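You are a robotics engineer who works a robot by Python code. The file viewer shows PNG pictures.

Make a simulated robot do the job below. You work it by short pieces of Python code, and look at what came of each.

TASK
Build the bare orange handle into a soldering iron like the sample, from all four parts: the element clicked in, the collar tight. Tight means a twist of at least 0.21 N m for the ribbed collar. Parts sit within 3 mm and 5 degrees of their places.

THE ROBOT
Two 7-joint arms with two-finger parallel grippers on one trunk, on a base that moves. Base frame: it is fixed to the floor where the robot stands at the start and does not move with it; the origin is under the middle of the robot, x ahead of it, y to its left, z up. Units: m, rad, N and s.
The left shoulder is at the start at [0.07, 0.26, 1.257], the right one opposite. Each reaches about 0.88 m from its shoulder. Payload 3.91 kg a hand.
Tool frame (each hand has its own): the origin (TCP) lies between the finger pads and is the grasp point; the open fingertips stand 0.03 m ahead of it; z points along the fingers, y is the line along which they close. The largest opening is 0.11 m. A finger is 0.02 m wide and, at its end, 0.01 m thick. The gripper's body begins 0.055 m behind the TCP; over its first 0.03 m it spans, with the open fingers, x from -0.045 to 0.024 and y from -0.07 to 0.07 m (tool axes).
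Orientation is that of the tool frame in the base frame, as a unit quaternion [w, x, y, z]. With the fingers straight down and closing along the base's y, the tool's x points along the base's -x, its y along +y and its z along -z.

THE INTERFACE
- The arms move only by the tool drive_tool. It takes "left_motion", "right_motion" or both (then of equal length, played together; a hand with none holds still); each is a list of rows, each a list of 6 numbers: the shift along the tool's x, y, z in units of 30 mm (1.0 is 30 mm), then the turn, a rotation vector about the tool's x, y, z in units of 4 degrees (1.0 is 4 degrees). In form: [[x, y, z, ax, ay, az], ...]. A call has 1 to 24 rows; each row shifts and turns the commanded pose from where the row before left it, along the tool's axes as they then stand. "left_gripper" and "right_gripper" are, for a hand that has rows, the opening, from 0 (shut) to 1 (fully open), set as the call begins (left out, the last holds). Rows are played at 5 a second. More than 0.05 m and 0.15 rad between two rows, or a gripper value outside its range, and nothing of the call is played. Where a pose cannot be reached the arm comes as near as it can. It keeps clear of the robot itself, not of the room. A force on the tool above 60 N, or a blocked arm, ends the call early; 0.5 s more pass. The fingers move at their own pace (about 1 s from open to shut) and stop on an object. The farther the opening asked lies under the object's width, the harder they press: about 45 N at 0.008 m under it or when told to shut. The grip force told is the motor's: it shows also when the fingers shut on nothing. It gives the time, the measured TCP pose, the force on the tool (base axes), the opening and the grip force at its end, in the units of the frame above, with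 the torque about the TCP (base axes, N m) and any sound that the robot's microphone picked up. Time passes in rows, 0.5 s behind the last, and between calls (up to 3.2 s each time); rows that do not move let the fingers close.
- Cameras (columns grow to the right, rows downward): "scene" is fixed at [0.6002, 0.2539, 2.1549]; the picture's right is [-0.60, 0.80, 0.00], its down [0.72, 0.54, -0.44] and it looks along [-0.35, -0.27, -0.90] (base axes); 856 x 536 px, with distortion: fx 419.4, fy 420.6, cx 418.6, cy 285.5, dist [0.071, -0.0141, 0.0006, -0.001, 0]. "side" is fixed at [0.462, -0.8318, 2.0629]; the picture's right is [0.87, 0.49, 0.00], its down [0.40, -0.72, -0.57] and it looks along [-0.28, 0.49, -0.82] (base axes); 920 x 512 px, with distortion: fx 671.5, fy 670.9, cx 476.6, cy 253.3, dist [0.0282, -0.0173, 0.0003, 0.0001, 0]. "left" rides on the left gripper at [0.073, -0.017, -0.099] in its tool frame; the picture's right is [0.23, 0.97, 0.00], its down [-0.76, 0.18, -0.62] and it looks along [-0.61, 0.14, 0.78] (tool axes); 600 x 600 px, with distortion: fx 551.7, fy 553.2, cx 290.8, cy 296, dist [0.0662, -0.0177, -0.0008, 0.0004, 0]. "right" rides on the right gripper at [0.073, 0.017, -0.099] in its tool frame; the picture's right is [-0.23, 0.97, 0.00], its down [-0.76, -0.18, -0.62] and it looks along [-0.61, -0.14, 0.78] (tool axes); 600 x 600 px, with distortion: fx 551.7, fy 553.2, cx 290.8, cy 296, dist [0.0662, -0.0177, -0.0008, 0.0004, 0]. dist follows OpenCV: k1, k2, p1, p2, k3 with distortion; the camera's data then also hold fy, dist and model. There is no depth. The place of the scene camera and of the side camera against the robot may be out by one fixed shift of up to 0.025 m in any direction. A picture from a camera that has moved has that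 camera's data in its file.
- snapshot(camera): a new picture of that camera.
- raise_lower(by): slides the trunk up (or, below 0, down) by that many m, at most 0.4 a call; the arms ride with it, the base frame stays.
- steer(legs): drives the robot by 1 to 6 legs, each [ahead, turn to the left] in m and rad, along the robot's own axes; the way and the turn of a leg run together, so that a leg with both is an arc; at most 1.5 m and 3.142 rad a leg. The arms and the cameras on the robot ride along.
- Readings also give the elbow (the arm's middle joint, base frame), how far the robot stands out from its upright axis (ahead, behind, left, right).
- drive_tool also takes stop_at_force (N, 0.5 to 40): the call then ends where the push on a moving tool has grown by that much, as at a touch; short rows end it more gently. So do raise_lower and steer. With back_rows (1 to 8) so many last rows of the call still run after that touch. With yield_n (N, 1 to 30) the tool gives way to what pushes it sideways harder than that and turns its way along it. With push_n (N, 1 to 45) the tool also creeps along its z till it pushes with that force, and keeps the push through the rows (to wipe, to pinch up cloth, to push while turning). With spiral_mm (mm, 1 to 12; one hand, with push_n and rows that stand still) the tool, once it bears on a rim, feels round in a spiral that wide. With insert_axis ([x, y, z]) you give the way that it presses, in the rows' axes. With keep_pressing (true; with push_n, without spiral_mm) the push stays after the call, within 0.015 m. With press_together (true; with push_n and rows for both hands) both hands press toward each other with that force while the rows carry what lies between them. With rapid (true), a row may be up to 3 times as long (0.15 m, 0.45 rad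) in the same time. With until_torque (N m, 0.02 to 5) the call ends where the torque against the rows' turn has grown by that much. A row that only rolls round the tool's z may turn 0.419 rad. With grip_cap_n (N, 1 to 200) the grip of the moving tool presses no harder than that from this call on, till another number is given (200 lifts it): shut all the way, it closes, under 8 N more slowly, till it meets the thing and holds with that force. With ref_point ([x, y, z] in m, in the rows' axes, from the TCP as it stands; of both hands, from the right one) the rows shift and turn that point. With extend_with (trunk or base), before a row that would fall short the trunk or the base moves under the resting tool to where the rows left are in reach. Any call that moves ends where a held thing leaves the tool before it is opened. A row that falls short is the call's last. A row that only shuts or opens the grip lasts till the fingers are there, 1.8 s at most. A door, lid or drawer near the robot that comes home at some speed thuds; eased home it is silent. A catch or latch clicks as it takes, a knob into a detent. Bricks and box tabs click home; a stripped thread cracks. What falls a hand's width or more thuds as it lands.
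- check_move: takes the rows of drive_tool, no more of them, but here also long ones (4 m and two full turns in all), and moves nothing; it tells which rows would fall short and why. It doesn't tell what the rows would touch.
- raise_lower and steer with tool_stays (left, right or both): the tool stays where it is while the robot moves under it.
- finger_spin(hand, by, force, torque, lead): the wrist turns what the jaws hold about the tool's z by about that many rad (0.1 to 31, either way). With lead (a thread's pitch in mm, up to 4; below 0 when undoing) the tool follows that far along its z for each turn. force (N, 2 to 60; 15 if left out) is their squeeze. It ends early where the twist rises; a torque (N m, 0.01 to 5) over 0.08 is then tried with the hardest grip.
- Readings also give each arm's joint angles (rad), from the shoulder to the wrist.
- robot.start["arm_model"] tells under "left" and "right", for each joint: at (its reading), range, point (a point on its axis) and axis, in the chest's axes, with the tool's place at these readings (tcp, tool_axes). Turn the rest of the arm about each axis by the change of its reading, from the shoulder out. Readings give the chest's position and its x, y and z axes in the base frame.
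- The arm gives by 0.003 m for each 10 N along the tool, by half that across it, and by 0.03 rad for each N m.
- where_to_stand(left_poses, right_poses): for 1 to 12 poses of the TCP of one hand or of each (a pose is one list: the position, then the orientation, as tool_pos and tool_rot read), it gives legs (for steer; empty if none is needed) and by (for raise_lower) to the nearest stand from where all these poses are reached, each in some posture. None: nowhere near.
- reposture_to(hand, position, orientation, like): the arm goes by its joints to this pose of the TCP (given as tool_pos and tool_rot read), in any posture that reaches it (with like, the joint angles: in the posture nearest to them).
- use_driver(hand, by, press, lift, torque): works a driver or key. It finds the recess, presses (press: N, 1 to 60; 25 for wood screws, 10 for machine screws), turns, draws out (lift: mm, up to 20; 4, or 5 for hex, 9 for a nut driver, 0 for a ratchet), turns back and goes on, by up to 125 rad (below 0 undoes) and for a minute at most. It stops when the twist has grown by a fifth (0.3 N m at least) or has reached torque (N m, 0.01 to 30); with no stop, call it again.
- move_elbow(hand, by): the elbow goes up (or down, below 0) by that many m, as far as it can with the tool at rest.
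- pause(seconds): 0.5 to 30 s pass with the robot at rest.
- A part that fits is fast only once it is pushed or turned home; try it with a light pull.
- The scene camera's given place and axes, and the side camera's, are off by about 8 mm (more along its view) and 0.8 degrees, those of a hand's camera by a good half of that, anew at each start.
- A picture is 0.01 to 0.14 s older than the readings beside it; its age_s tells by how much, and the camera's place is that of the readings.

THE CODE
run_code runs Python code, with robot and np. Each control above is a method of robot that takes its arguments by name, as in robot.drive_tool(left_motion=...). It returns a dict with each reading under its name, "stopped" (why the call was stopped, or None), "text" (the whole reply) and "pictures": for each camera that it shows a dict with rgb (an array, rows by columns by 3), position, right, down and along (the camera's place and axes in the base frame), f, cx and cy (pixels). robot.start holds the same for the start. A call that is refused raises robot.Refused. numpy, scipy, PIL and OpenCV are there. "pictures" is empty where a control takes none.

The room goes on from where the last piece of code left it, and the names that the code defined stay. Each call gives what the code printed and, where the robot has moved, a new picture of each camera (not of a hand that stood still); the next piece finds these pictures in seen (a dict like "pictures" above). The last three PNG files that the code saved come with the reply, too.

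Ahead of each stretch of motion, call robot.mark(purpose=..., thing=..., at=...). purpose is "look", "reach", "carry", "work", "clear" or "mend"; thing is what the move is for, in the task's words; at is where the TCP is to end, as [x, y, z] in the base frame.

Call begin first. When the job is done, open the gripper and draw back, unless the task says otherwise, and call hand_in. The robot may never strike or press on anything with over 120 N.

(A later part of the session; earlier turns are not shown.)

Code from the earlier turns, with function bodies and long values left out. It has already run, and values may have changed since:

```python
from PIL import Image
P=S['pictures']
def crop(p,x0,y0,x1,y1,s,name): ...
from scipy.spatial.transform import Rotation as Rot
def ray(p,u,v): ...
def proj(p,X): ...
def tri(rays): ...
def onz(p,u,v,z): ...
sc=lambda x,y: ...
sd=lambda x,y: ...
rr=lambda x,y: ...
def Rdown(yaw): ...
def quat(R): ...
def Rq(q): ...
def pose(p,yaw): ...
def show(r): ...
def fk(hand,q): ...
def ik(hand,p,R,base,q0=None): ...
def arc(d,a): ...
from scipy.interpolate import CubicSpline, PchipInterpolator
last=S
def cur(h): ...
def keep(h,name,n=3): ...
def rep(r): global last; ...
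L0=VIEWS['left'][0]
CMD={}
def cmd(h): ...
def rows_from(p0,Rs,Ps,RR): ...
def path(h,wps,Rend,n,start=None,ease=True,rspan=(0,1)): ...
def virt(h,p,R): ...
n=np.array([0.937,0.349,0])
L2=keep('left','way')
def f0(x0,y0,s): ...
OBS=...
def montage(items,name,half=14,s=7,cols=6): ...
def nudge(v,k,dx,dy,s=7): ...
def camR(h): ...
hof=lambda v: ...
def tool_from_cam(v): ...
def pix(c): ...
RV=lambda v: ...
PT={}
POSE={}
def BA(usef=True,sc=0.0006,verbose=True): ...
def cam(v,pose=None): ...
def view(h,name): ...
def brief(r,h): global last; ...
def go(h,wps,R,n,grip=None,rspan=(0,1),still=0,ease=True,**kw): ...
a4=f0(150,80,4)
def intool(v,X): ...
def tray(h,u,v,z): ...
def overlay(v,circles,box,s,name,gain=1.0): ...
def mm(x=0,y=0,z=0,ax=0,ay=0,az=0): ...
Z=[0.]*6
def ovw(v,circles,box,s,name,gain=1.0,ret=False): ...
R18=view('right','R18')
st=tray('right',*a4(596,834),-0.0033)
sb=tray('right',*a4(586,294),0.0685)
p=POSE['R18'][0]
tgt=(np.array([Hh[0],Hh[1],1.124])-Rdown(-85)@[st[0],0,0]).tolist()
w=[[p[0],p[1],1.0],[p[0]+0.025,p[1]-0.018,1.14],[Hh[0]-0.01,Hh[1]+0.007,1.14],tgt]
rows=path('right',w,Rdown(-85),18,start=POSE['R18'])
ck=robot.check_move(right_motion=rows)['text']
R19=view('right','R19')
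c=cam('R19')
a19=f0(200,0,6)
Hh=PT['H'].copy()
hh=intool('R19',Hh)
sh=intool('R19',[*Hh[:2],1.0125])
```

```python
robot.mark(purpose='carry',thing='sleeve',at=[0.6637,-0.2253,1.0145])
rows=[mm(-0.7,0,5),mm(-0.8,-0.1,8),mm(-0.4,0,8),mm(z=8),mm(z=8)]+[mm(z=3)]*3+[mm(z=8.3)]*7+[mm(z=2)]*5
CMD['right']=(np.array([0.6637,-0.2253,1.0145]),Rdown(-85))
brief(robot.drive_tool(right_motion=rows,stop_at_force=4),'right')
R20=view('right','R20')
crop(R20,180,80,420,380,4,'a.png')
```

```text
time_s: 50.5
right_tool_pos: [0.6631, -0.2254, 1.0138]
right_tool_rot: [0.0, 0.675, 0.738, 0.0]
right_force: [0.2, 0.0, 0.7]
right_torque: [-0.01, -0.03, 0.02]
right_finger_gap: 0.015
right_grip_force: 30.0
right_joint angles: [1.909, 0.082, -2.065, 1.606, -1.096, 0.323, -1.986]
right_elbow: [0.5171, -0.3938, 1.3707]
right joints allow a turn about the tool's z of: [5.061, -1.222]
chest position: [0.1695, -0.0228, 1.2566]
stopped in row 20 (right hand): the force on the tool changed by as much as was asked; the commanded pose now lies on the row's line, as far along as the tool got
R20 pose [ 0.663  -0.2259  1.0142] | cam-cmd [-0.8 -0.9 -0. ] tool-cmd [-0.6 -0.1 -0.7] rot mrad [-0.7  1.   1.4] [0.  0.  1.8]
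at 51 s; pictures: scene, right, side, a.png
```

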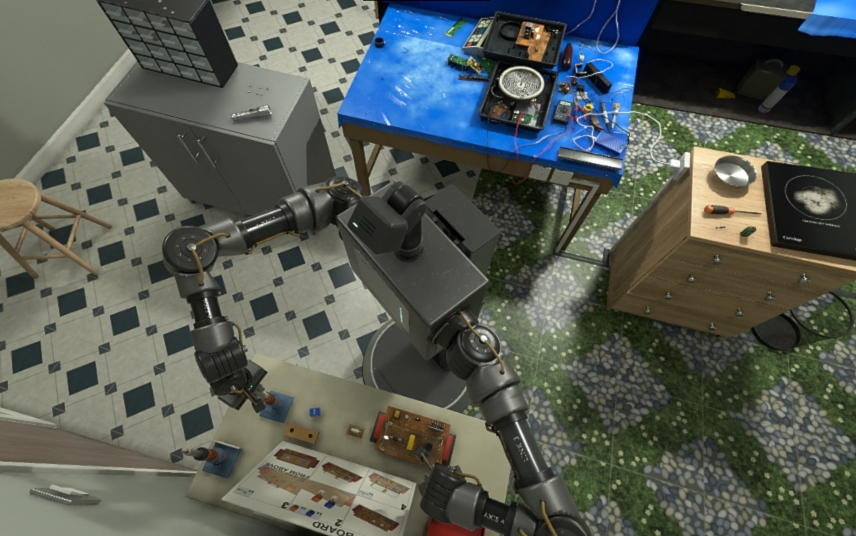

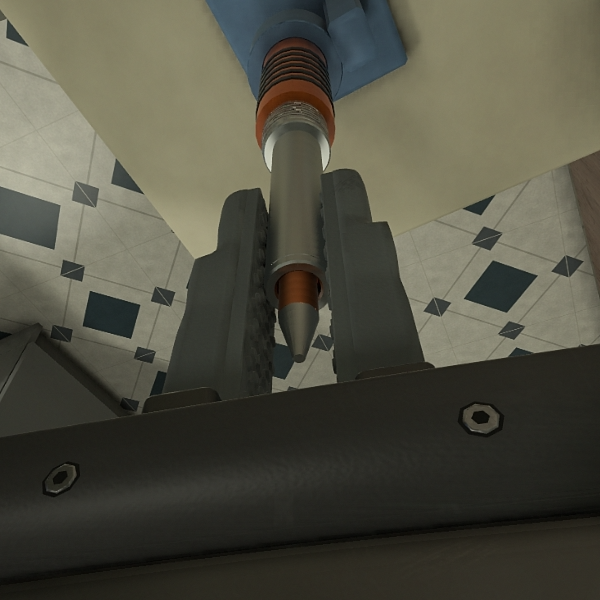

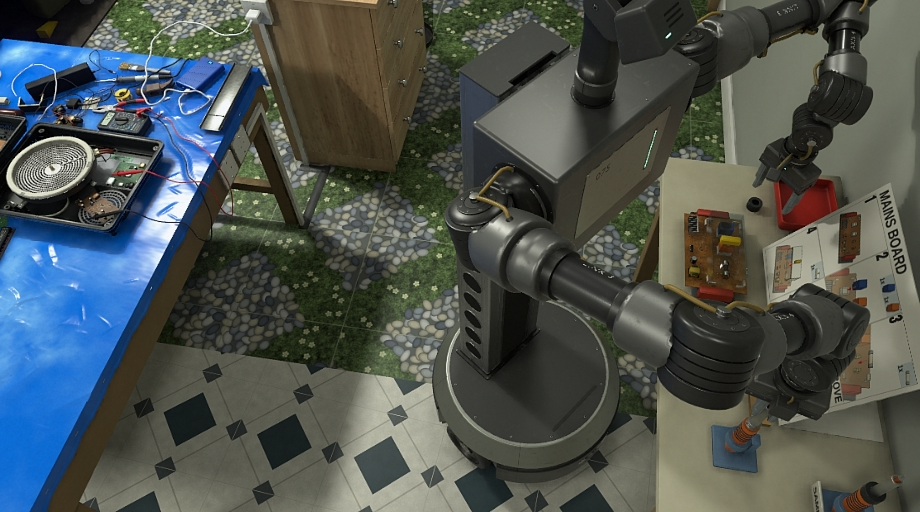

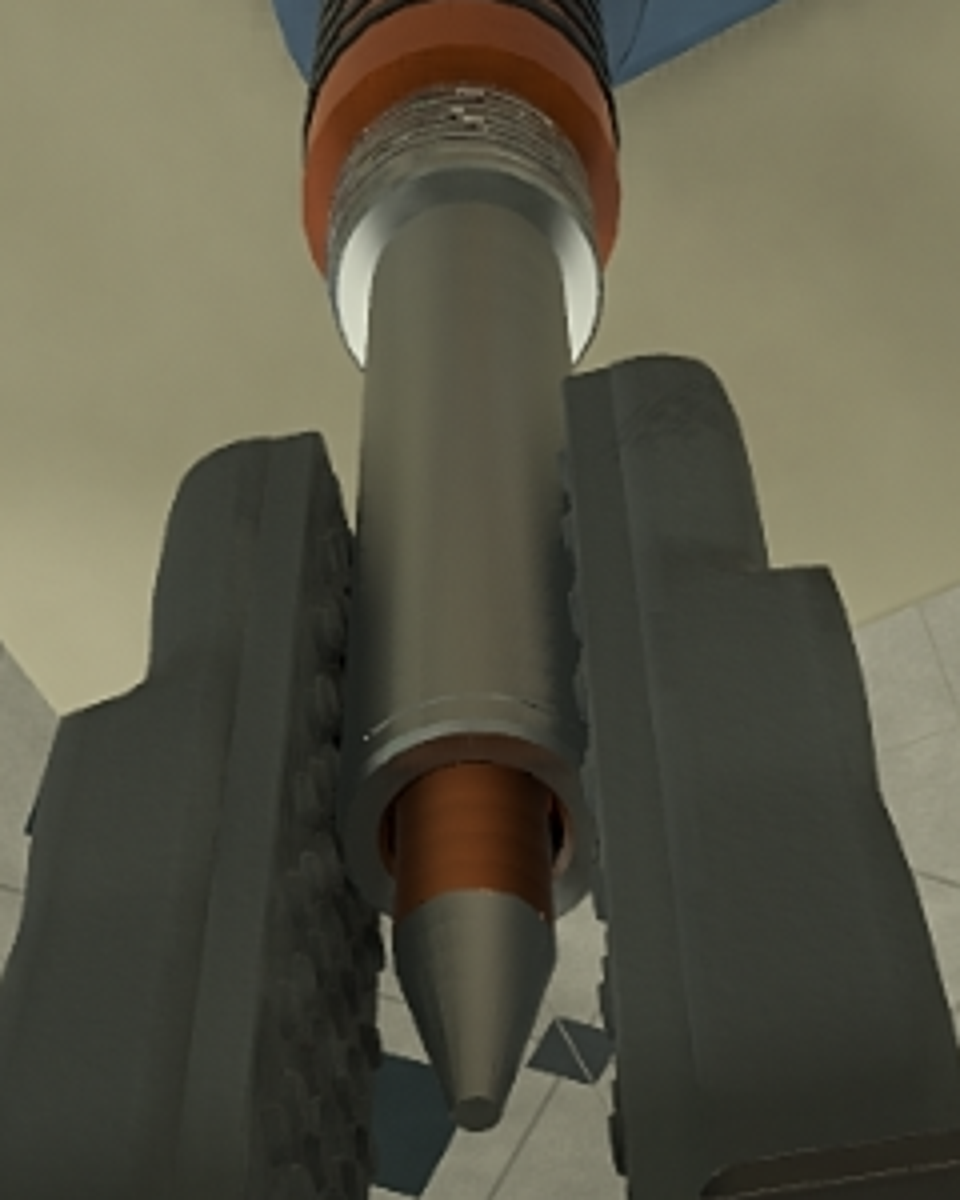

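```python
cL=cam('L2')
im=Image.new('RGB',(1500,1000))
for i,hc in enumerate((0.018,0.022,0.026)):
    C=onz(cL,373,209.5,0.7987+hc);print(hc,C,proj(cam('L0'),C),OBS['L0']['C'])
    cc=[(C,0.016,'lime'),(C,0.009,'red'),([C[0],C[1],0.7987],0.016,'cyan')]
    im.paste(ovw('L2',cc,(323,150,423,250),5,'',2.0,True),(500*i,0))
    im.paste(ovw('L0',cc,(453,203,503,253),10,'',2.0,True),(500*i,500))
im.save('a.png')
def avg(camn,n=6):
    ims=[]
    for i in range(n):
        p=dict(robot.snapshot(camera=camn)['pictures'][camn]);ims.append(np.asarray(p['rgb'],float))
    p['rgb']=np.mean(ims,0);return p
SD=avg('side');SC=avg('scene')
SD['rgb']=np.clip(SD['rgb']*1.6,0,255);SC['rgb']=np.clip(SC['rgb']*1.6,0,255)
crop(SD,820,452,920,512,14,'b.png');crop(SC,170,430,250,480,16,'c.png')
```

```text
0.018 [0.5365 0.3674 0.8167] [478.6696 233.7106] (479.56, 232.31)
0.022 [0.5364 0.3651 0.8207] [477.5052 235.3884] (479.56, 232.31)
0.026 [0.5364 0.3627 0.8247] [476.3266 237.0869] (479.56, 232.31)
at 51 s; pictures: a.png, b.png, c.png
```

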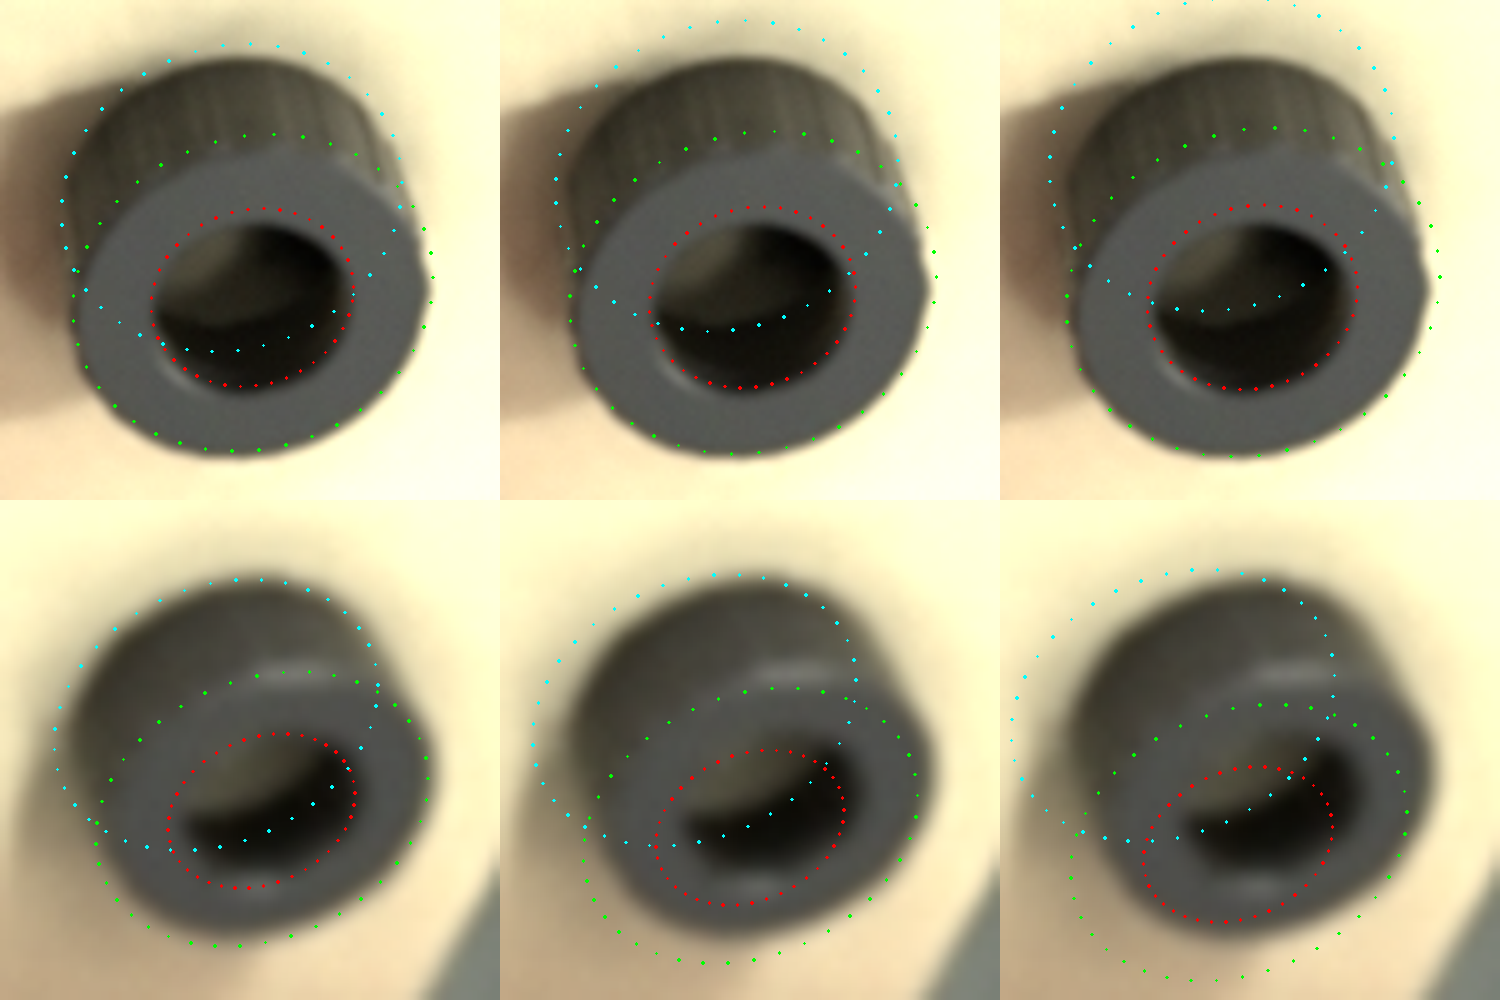

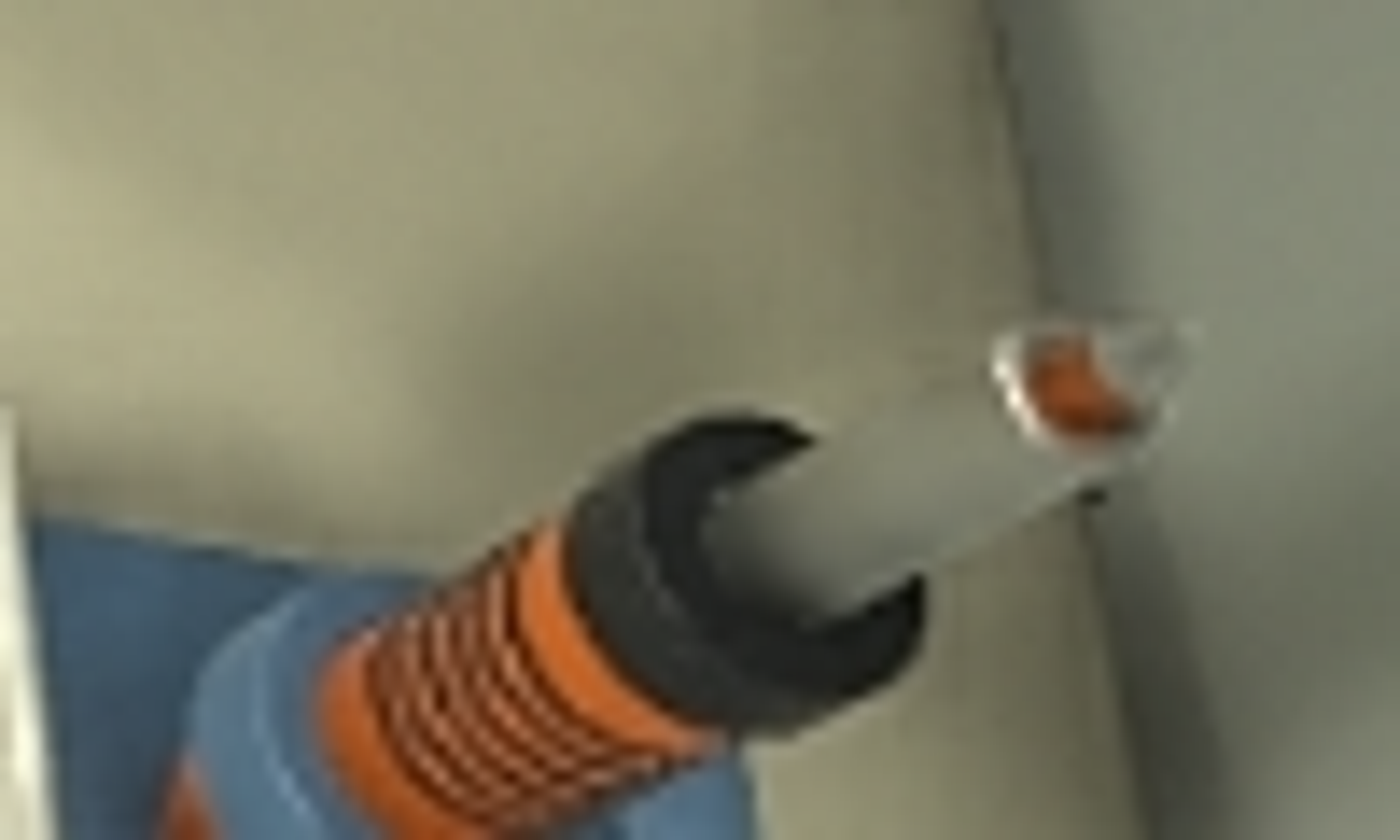

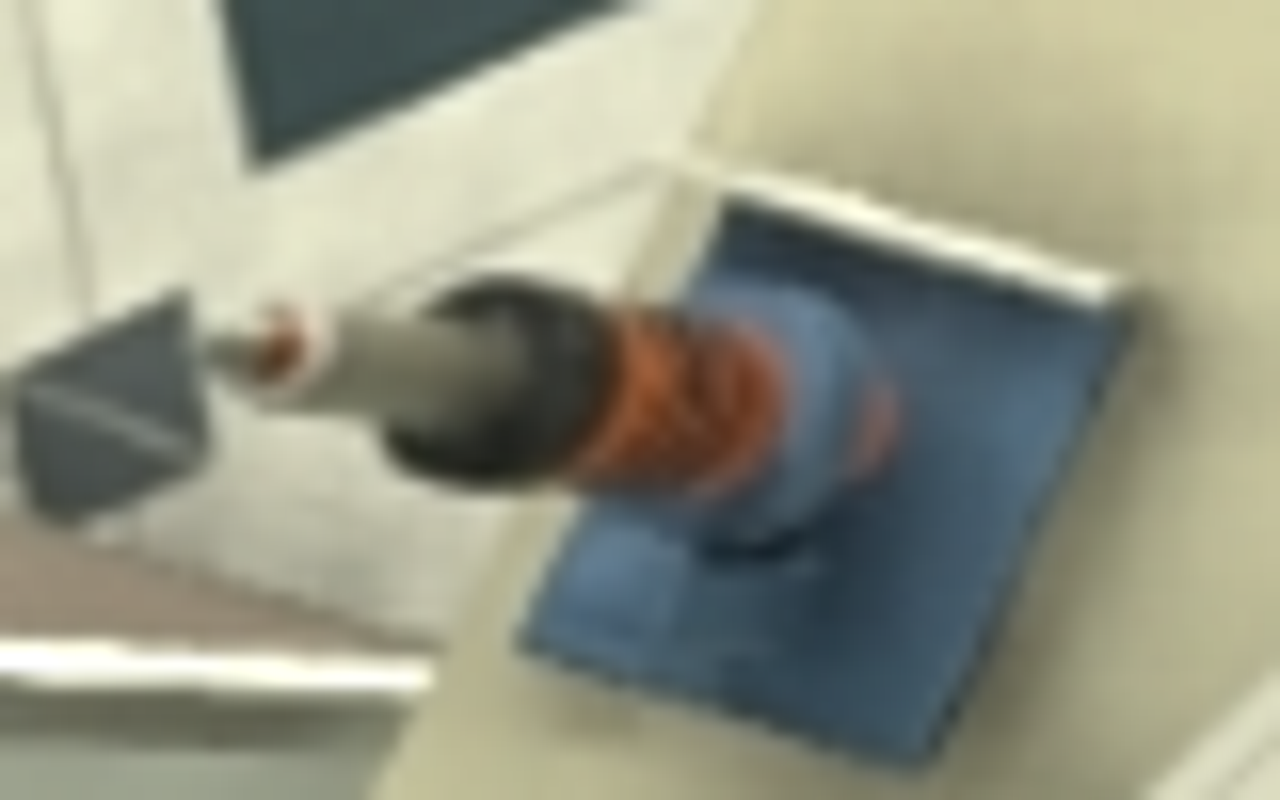

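```python
TH=28
def Rt(psi,th=TH): return Rdown(psi)@Rot.from_euler('y',th,degrees=True).as_matrix()
print('up in tool',Rt(0).T@[0,0,1])
G=np.array([0,0,0.022])
def tcp(X,R): return np.array(X)-R@G
b=(0.1695,-0.0228,-0.272,1.2570);Rb=Rot.from_euler('z',b[2]).as_matrix()
def elbow(h,q): return Rb@fk(h,q)[2][3]+[b[0],b[1],b[3]]
C=np.array([0.5366,0.3682,0.8165])
q=np.array(L2 and last['left_joint angles'])
for psi in (60,80,100,120,140,160,180,200):
    R=Rt(psi);q,e,m=ik('left',tcp([C[0],C[1],0.813],R),R,b,q);print('collar',psi,q,round(e,4),round(m,2),elbow('left',q))
for h,mid in (('left',130),('right',-175)):
    for sg in (1,-1):
        q=np.array([1.7,0,-2,1.6,-0.8,0.2,0])
        for d in range(0,141,20):
            psi=mid+sg*d;R=Rt(psi);q,e,m=ik(h,tcp([*Hh[:2],0.948],R),R,b,q);print(h,psi,q,round(e,4),round(m,2),elbow(h,q))
```

```text
up in tool [ 0.4695  0.     -0.8829]
collar 60 [ 1.7665  1.4628 -2.5656  1.9135 -0.7664  0.2457 -3.002 ] 0.0208 0.0 [0.4665 0.5531 1.2428]
collar 80 [ 0.1366  1.6245 -1.021   1.9435 -0.5519  0.2296 -2.8123] 0.0 0.19 [0.4247 0.5699 1.2532]
collar 100 [-0.0393  1.6943 -1.053   2.0236 -0.2002  0.1136 -2.5042] 0.0 0.49 [0.4239 0.5697 1.2763]
collar 120 [-0.0365  1.7108 -1.1989  2.1081  0.0457 -0.0736 -2.2496] 0.0 0.41 [0.42   0.5706 1.2808]
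collar 140 [-0.0596  1.6931 -1.2782  2.1959  0.2335 -0.3077 -2.032 ] 0.0 0.32 [0.418  0.5717 1.2732]
collar 160 [-0.0809  1.6443 -1.309   2.2799  0.3688 -0.574  -1.8374] 0.0 0.23 [0.4161 0.5726 1.2543]
collar 180 [-0.0874  1.5707 -1.294   2.3492  0.4404 -0.861  -1.636 ] 0.0 0.16 [0.4139 0.572  1.2266]
collar 200 [-0.0533  1.4974 -1.2113  2.3909  0.2625 -1.1516 -1.245 ] 0.0 0.12 [0.415  0.5684 1.1998]
left 130 [ 1.6543  0.0121 -1.8691  1.7377 -1.0389 -0.4027 -0.4956] 0.0 0.41 [0.6642 0.0833 1.2796]
left 150 [ 1.7373 -0.1416 -1.9711  1.6898 -1.1321 -0.3734  0.0013] 0.0 0.26 [0.6386 0.0317 1.3066]
left 170 [ 1.789  -0.2913 -2.0461  1.5747 -1.2202 -0.2443  0.4027] 0.0 0.11 [ 0.6067 -0.0149  1.32  ]
left 190 [ 1.7676 -0.4014 -2.0535  1.3811 -1.353  -0.1055  0.6611] 0.0 0.0 [ 0.5817 -0.0474  1.309 ]
left 210 [ 1.7178 -0.4014 -1.9997  1.25   -1.4661 -0.0393  0.858 ] 0.0231 0.0 [ 0.5831 -0.0485  1.2938]
left 230 [ 1.7327 -0.4014 -2.0364  1.1841 -1.4661  0.1169  1.1075] 0.0472 0.0 [ 0.583  -0.048   1.2978]
left 250 [ 1.7387 -0.4014 -2.0721  1.1112 -1.4661  0.2806  1.3572] 0.0641 0.0 [ 0.5833 -0.0476  1.2988]
left 270 [ 1.7341 -0.4014 -2.1063  1.0271 -1.4661  0.4454  1.6048] 0.073 0.0 [ 0.5839 -0.0473  1.2964]
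left 130 [ 1.6543  0.0121 -1.8691  1.7377 -1.0389 -0.4027 -0.4956] 0.0 0.41 [0.6642 0.0833 1.2796]
left 110 [ 1.5776  0.1245 -1.7742  1.7169 -0.9636 -0.3046 -0.9987] 0.0 0.5 [0.6765 0.1234 1.2534]
left 90 [ 1.548   0.1695 -1.7363  1.6325 -0.9186 -0.1052 -1.4415] 0.0 0.55 [0.6797 0.14   1.2434]
left 70 [ 1.571   0.1472 -1.7762  1.4952 -0.8948  0.1525 -1.8286] 0.0 0.55 [0.6783 0.1318 1.2509]
left 50 [ 1.6318  0.0603 -1.9021  1.3196 -0.8678  0.4462 -2.1792] 0.0 0.46 [0.6703 0.1009 1.2702]
left 30 [ 1.7083 -0.0871 -2.1299  1.1312 -0.7835  0.7726 -2.4772] 0.0 0.31 [0.6504 0.0518 1.2922]
left 10 [ 1.766  -0.261  -2.4494  0.9784 -0.5303  1.0922 -2.631 ] 0.0 0.12 [0.6203 0.0004 1.3036]
left -10 [ 1.7588 -0.386  -2.5656  0.8539 -0.613   1.2452 -3.002 ] 0.0107 0.0 [ 0.5945 -0.0354  1.2959]
right -175 [ 1.7282  0.2369 -1.9825  1.9927 -1.0578 -0.4861 -0.2359] 0.0 0.41 [ 0.5086 -0.451   1.3035]
right -155 [ 1.6161  0.3959 -1.8333  1.9758 -0.9867 -0.4173 -0.7942] 0.0 0.48 [ 0.4825 -0.503   1.2653]
right -135 [ 1.5498  0.477  -1.7417  1.903  -0.9378 -0.2358 -1.2814] 0.0 0.53 [ 0.4646 -0.5274  1.2444]
right -115 [ 1.5505  0.4836 -1.7401  1.785  -0.9142  0.002  -1.6924] 0.0 0.55 [ 0.4631 -0.5293  1.2447]
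right -95 [ 1.6025  0.4267 -1.8233  1.6364 -0.9025  0.2593 -2.0594] 0.0 0.56 [ 0.476  -0.5126  1.2606]
right -75 [ 1.6828  0.3124 -1.9835  1.4752 -0.8774  0.5228 -2.3994] 0.0 0.58 [ 0.4972 -0.477   1.2859]
right -55 [ 1.7692  0.1487 -2.2158  1.3273 -0.7956  0.7868 -2.6977] 0.0 0.3 [ 0.5188 -0.4231  1.3133]
right -35 [ 1.8394 -0.0388 -2.4936  1.2231 -0.6059  1.0203 -2.9095] 0.0 0.07 [ 0.5326 -0.3595  1.3334]
right -175 [ 1.7282  0.2369 -1.9825  1.9927 -1.0578 -0.4861 -0.2359] 0.0 0.41 [ 0.5086 -0.451   1.3035]
right -195 [ 1.8226  0.0494 -2.1079  1.9491 -1.1312 -0.4185  0.2899] 0.0 0.33 [ 0.5266 -0.3843  1.3362]
right -215 [ 1.8696 -0.1022 -2.1767  1.8492 -1.1922 -0.2572  0.6909] 0.0 0.27 [ 0.5332 -0.3279  1.3503]
right -235 [ 1.882  -0.2092 -2.2187  1.7037 -1.2392 -0.0548  0.9762] 0.0 0.19 [ 0.5347 -0.2881  1.351 ]
right -255 [ 1.8728 -0.2875 -2.2632  1.5252 -1.277   0.1618  1.1867] 0.0 0.11 [ 0.535  -0.2597  1.3441]
right -275 [ 1.8498 -0.3503 -2.3299  1.3273 -1.3063  0.3882  1.355 ] 0.0 0.05 [ 0.5351 -0.2381  1.3323]
right -295 [ 1.8131 -0.4014 -2.4247  1.1222 -1.3332  0.6253  1.5015] 0.0 0.0 [ 0.5353 -0.222   1.3161]
right -315 [ 1.7346 -0.4014 -2.4341  0.8999 -1.4661  0.7649  1.5873] 0.0038 0.0 [ 0.5388 -0.2232  1.2893]
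at 51 s; pictures: none, as the robot has not moved
```

```python
c0,c2=cam('L0'),cam('L2')
print('collar n',C@n)
for a_,b_ in [((417,284),(192,196))]:
    X,e=tri([ray(c0,*a_),ray(c2,*b_)]);print('rim corner',X,e,X@n)
for uv in [(216,176),(290,255),(362,335)]:
    print([round(float(onz(c2,*uv,z)@n),4) for z in (0.799,0.81,0.83)])
for uv in [(215,212),(290,292),(362,370)]:
    print('rim',[round(float(onz(c2,*uv,z)@n),4) for z in (0.82,0.825,0.83)])
for uv in [(430,271),(480,267)]:
    print('L0',[round(float(onz(c0,*uv,z)@n),4) for z in (0.799,0.81,0.83)])
print('yellow',tri([ray(c0,307,222),ray(P['scene'],411,442),ray(P['side'],731,239)]))
crop(L2,60,130,460,430,3,'a.png');crop(L0,140,50,540,390,3,'b.png');crop(P['side'],670,160,850,320,6,'c.png')
```

```text
collar n 0.631296
rim corner [0.6116 0.3353 0.8154] [0.003, 0.003] 0.6900669387248894
[0.6835, 0.6789, 0.6706]
[0.6827, 0.6782, 0.6699]
[0.6831, 0.6786, 0.6703]
rim [0.6867, 0.6844, 0.682]
rim [0.6873, 0.685, 0.6826]
rim [0.6886, 0.6862, 0.6838]
L0 [0.6847, 0.6764, 0.6613]
L0 [0.6859, 0.6776, 0.6624]
yellow (array([0.5153, 0.1685, 0.9002]), [0.0144, 0.0126, 0.0099])
at 51 s; pictures: a.png, b.png, c.png
```

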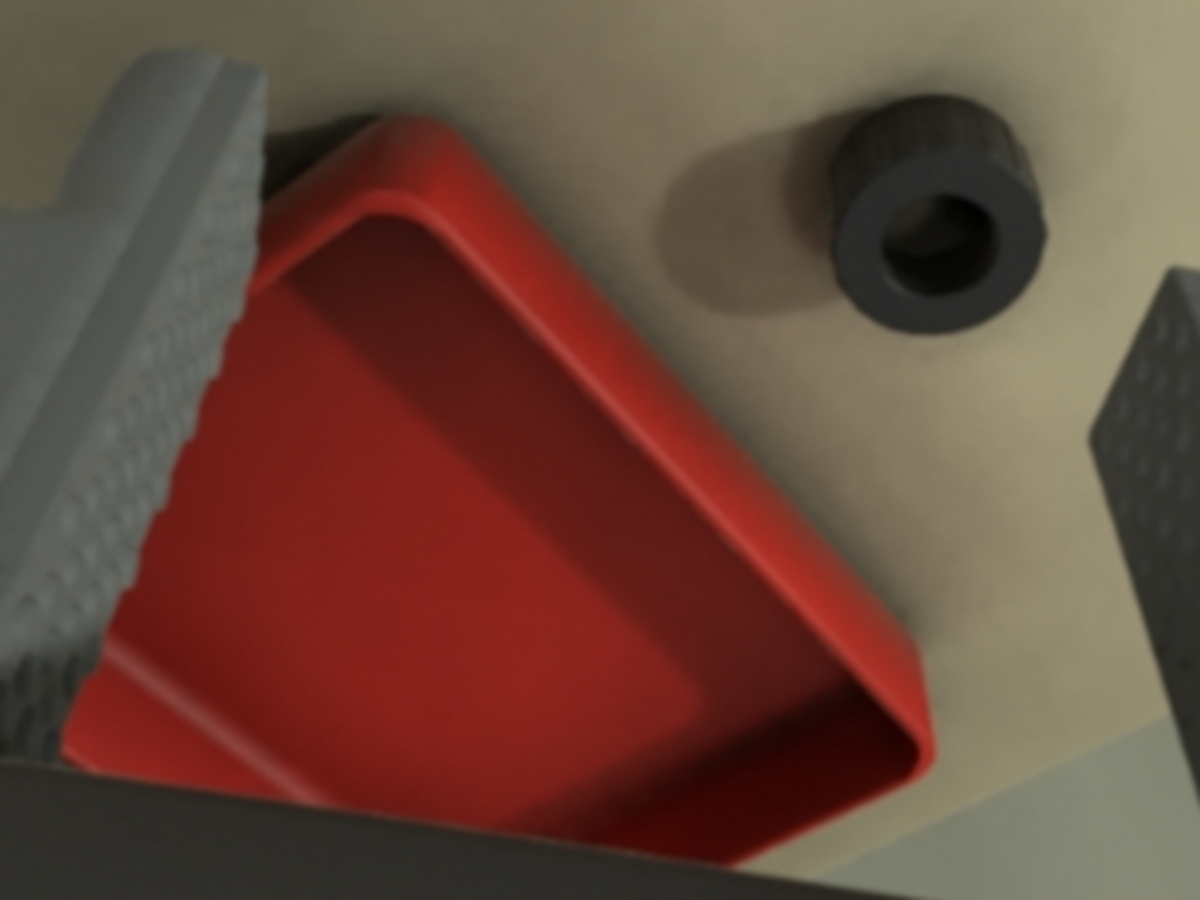

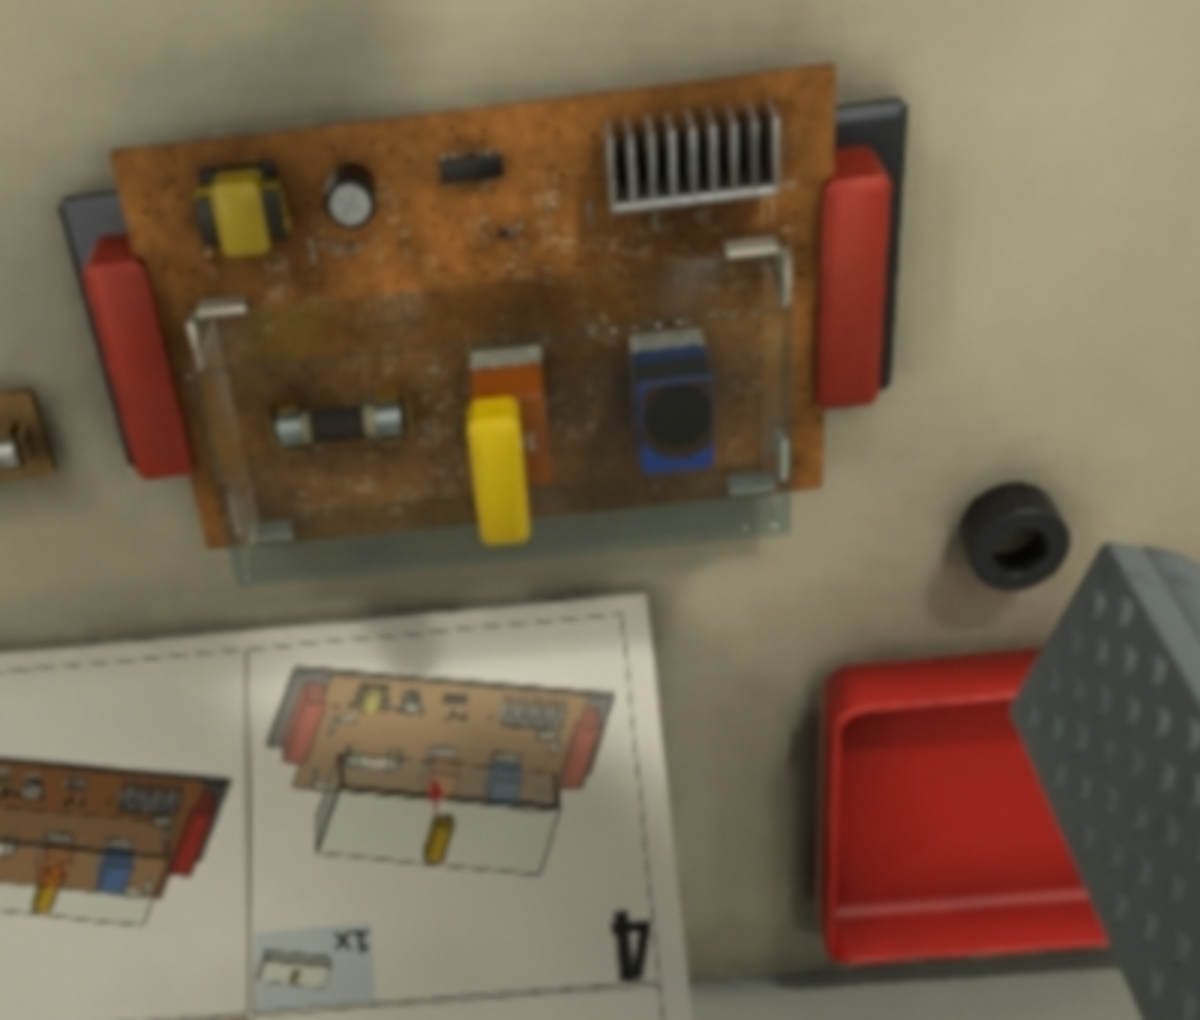

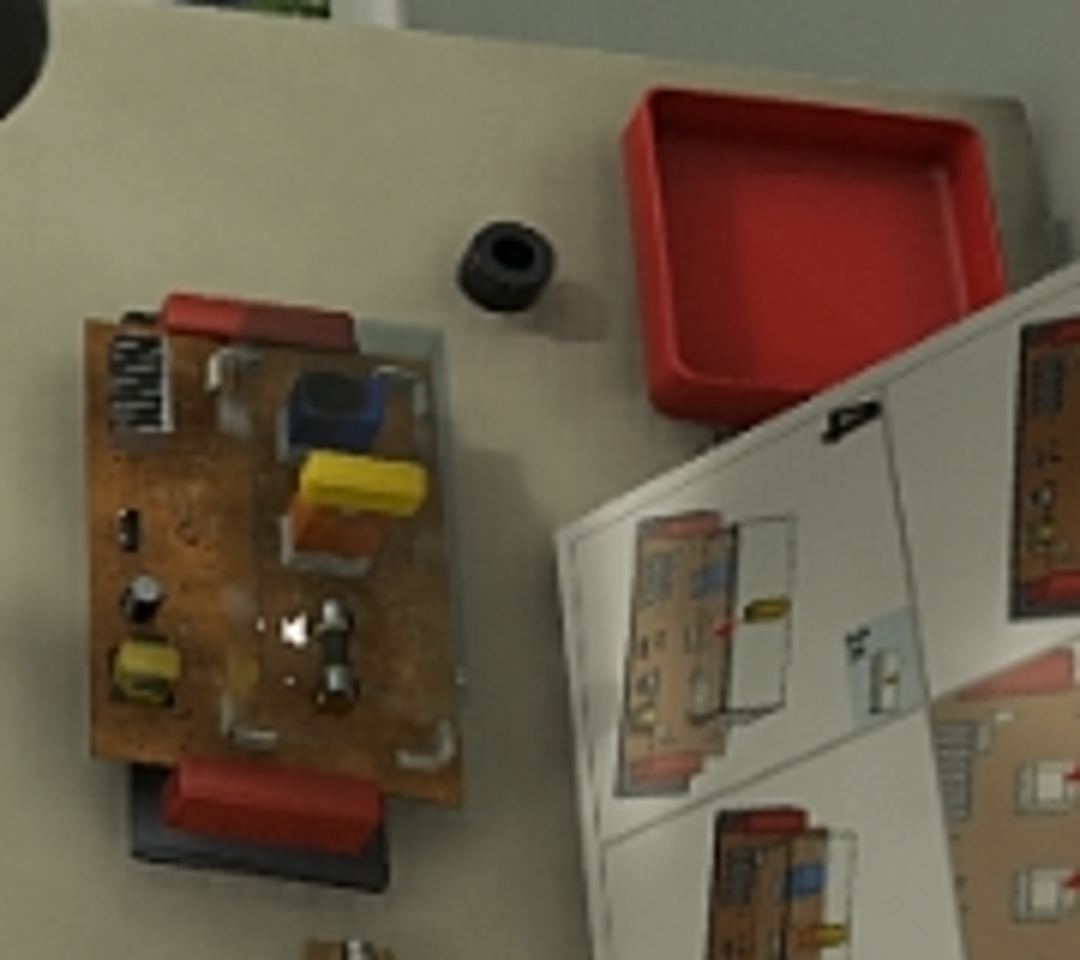

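```python
def gpath(start,wps,psis,ths,n,ease=True):
    """path of the grasp point G; heading and lean given at fractions of the way"""
    p0,Rs=start
    path('left',wps,Rs,n,start=(p0+Rs@G,Rs),ease=ease);Ps=path.P
    t=np.arange(1,n+1)/n;u=(t*t*(3-2*t)) if ease else t
    fp=PchipInterpolator(*zip(*psis));ft=PchipInterpolator(*zip(*ths))
    err=Rot.from_matrix(Rs@Rt(float(fp(0)),float(ft(0))).T).as_rotvec()
    RR=[RV(err*(1-x))@Rt(float(fp(x)),float(ft(x))) for x in u]
    gpath.P=Ps;gpath.R=RR
    return rows_from(p0,Rs,[tcp(X,R) for X,R in zip(Ps,RR)],RR)
def stat(rows):
    a=np.array(rows);return round(np.linalg.norm(a[:,:3],axis=1).max()*.03,4),round(np.radians(np.linalg.norm(a[:,3:],axis=1).max()*4),3)
L3=view('left','L3')
pR=POSE['R20'][0];park=[0.45,-0.42,1.12]
pre=[C[0],C[1],0.84]
l1=gpath(POSE['L3'],[[C[0],C[1]-0.005,0.885],pre],[(0,60),(1,100)],[(0,0),(1,TH)],5)
r1=path('right',[pR+[0.005,-0.06,0.03],park],Rdown(-85),5,start=POSE['R20'])
for w,ps in [([[C[0],C[1],0.90],[0.60,0.28,1.02],[0.62,0.0,1.08],[Hh[0],Hh[1],1.075]],[(0,100),(0.5,100),(1,180)]),
             ([[C[0],C[1],0.90],[0.61,0.28,1.02],[0.66,0.05,1.07],[Hh[0],Hh[1],1.075]],[(0,100),(0.45,80),(1,180)])]:
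    l2=gpath((tcp(pre,Rt(100)),Rt(100)),w,ps,[(0,TH),(1,TH)],12,ease=False)
    seq=[([*Hh[:2],0.95],180),([*Hh[:2],0.95],135),([*Hh[:2],0.95],90),([*Hh[:2],0.95],45),([*Hh[:2],0.95],20),([*Hh[:2],0.95],10),([*Hh[:2],0.95],0)]
    l3=rows_from(tcp(w[-1],Rt(180)),Rt(180),[tcp(X,Rt(a)) for X,a in seq],[Rt(a) for X,a in seq])
    L=l1+l2+l3
    print(len(L),robot.check_move(left_motion=L,right_motion=r1+[Z]*(len(L)-5))['text'])
```

```text
L3 pose [0.5566 0.3099 0.9393] | cam-cmd [ 2.7 -1.  -0.8] tool-cmd [-0.1  1.3 -0.5] rot mrad [-0.1 -0.1  0.3] [ 0.   0.  -1.7]
24 every row is in reach
24 every row is in reach
at 51 s; pictures: scene, side
```

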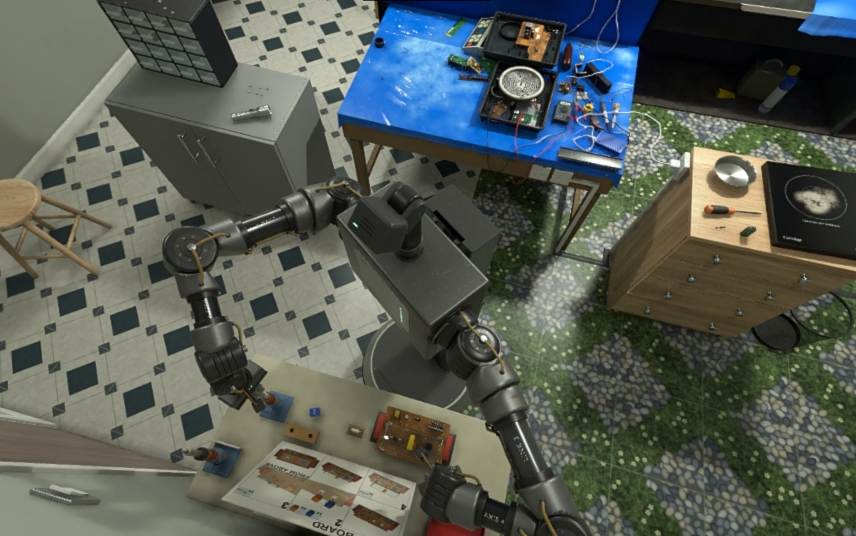

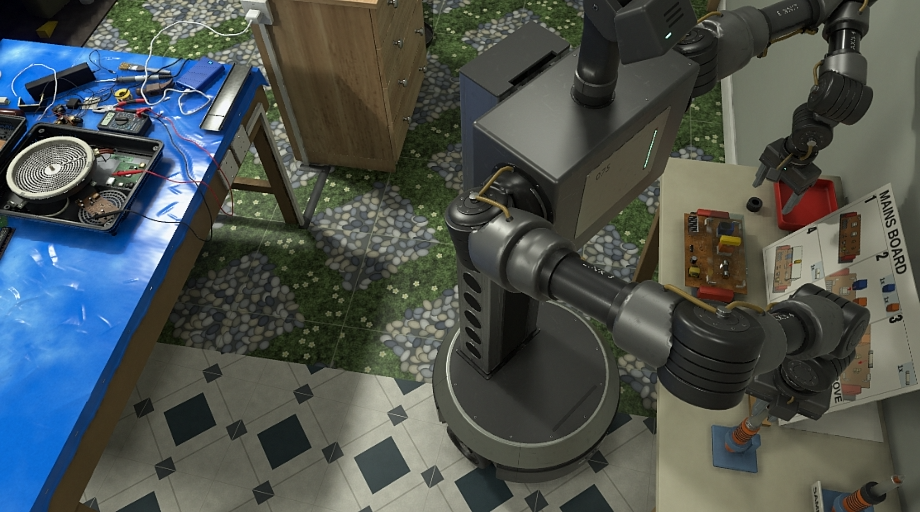

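```python
robot.mark(purpose='clear',thing='sleeve',at=park)
brief(robot.drive_tool(right_motion=[Z],right_gripper=0.4),'right')
R21=view('right','R21');assert last['right_finger_gap']>0.04
pre=np.array([C[0],C[1],0.838])
lm=gpath((np.array([0.5556,0.3102,0.9395]),Rdown(60)),[[C[0],C[1]-0.005,0.885],pre],[(0,60),(1,100)],[(0,0),(1,TH)],13)
rm=path('right',[pR+[0.005,-0.06,0.03],park],Rdown(-85),13,start=POSE['R21']);print(path.P[:5])
print(stat(lm),stat(rm));ck=robot.check_move(left_motion=lm,right_motion=rm)['text'];print(ck);assert 'every row' in ck
robot.mark(purpose='reach',thing='collar',at=tcp(pre,Rt(100)).tolist())
rep(robot.drive_tool(left_motion=lm,right_motion=rm,left_gripper=0.42))
CMD['left']=(tcp(pre,Rt(100)),Rt(100));CMD['right']=(np.array(park),Rdown(-85))
L4=view('left','L4')
cc=[(C,0.0155,'lime'),(C,0.0087,'red')]
ovw('L4',cc,(140,50,440,350),4,'a.png',1.5)
crop(R21,150,80,450,380,3,'b.png')
```

```text
time_s: 51.3
right_tool_pos: [0.6633, -0.2252, 1.0137]
right_tool_rot: [0.001, 0.675, 0.738, 0.0]
right_force: [0.4, -0.8, -0.3]
right_mean force: [-0.02, 0.21, 0.63]
right_torque: [0.03, 0.01, 0.02]
right_finger_gap: 0.0438
right_grip_force: 0.1
right_joint angles: [1.909, 0.082, -2.065, 1.606, -1.096, 0.321, -1.986]
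right_elbow: [0.5171, -0.3938, 1.3707]
right joints allow a turn about the tool's z of: [5.061, -1.222]
chest position: [0.1696, -0.0228, 1.2566]
R21 pose [ 0.6631 -0.2257  1.0141] | cam-cmd [-0.7 -0.7 -0.2] tool-cmd [-0.4  0.1 -0.8] rot mrad [-1.1  0.5  1.6] [-1.4 -1.5  1.8]
[[ 0.6635 -0.2306  1.0165]
 [ 0.6646 -0.2441  1.0233]
 [ 0.6625 -0.2645  1.0336]
 [ 0.6483 -0.287   1.0455]
 [ 0.6246 -0.308   1.057 ]]
(np.float64(0.0135), np.float64(0.098)) (np.float64(0.0373), np.float64(0.0))
every row is in reach
time_s: 54.4
left_tool_pos: [0.5354, 0.3795, 0.8575]
left_tool_rot: [0.158, 0.741, -0.626, 0.186]
left_force: [-0.5, -0.2, -0.5]
left_torque: [-0.01, -0.01, 0.02]
left_finger_gap: 0.0458
left_grip_force: 0.1
left_joint angles: [1.442, 1.78, -2.18, 2.07, -0.611, 0.106, -2.555]
left_elbow: [0.3543, 0.5871, 1.2443]
right_tool_pos: [0.4518, -0.4217, 1.119]
right_tool_rot: [-0.002, 0.674, 0.738, -0.001]
right_force: [-0.4, -0.4, -0.8]
right_torque: [0.02, 0.0, 0.0]
right_finger_gap: 0.0438
right_grip_force: 0.0
right_joint angles: [2.342, 0.829, -2.098, 2.4, -1.251, 0.394, -2.007]
right_elbow: [0.299, -0.6031, 1.4375]
left joints allow a turn about the tool's z of: [0.349, -5.585]
right joints allow a turn about the tool's z of: [4.887, -0.873]
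trunk travel left (down, up): [-0.766, 0.174]
robot x, y, heading: [0.1663, -0.0223, -0.27]
stands out: [0.441, 0.284, 0.704, 0.599]
chest position: [0.1687, -0.0231, 1.2561]
chest axes: [[0.9633, -0.2684, -0.0002], [0.2684, 0.9633, -0.0002], [0.0002, 0.0002, 1.0]]
L4 pose [0.536  0.3776 0.8576] | cam-cmd [ 1.5 -2.   0.3] tool-cmd [0.6 1.1 0.1] rot mrad [-3.9 -0.6 -3.5] [-4.4  0.5 -7. ]
at 54 s; pictures: scene, right, left, side, a.png, b.png
```

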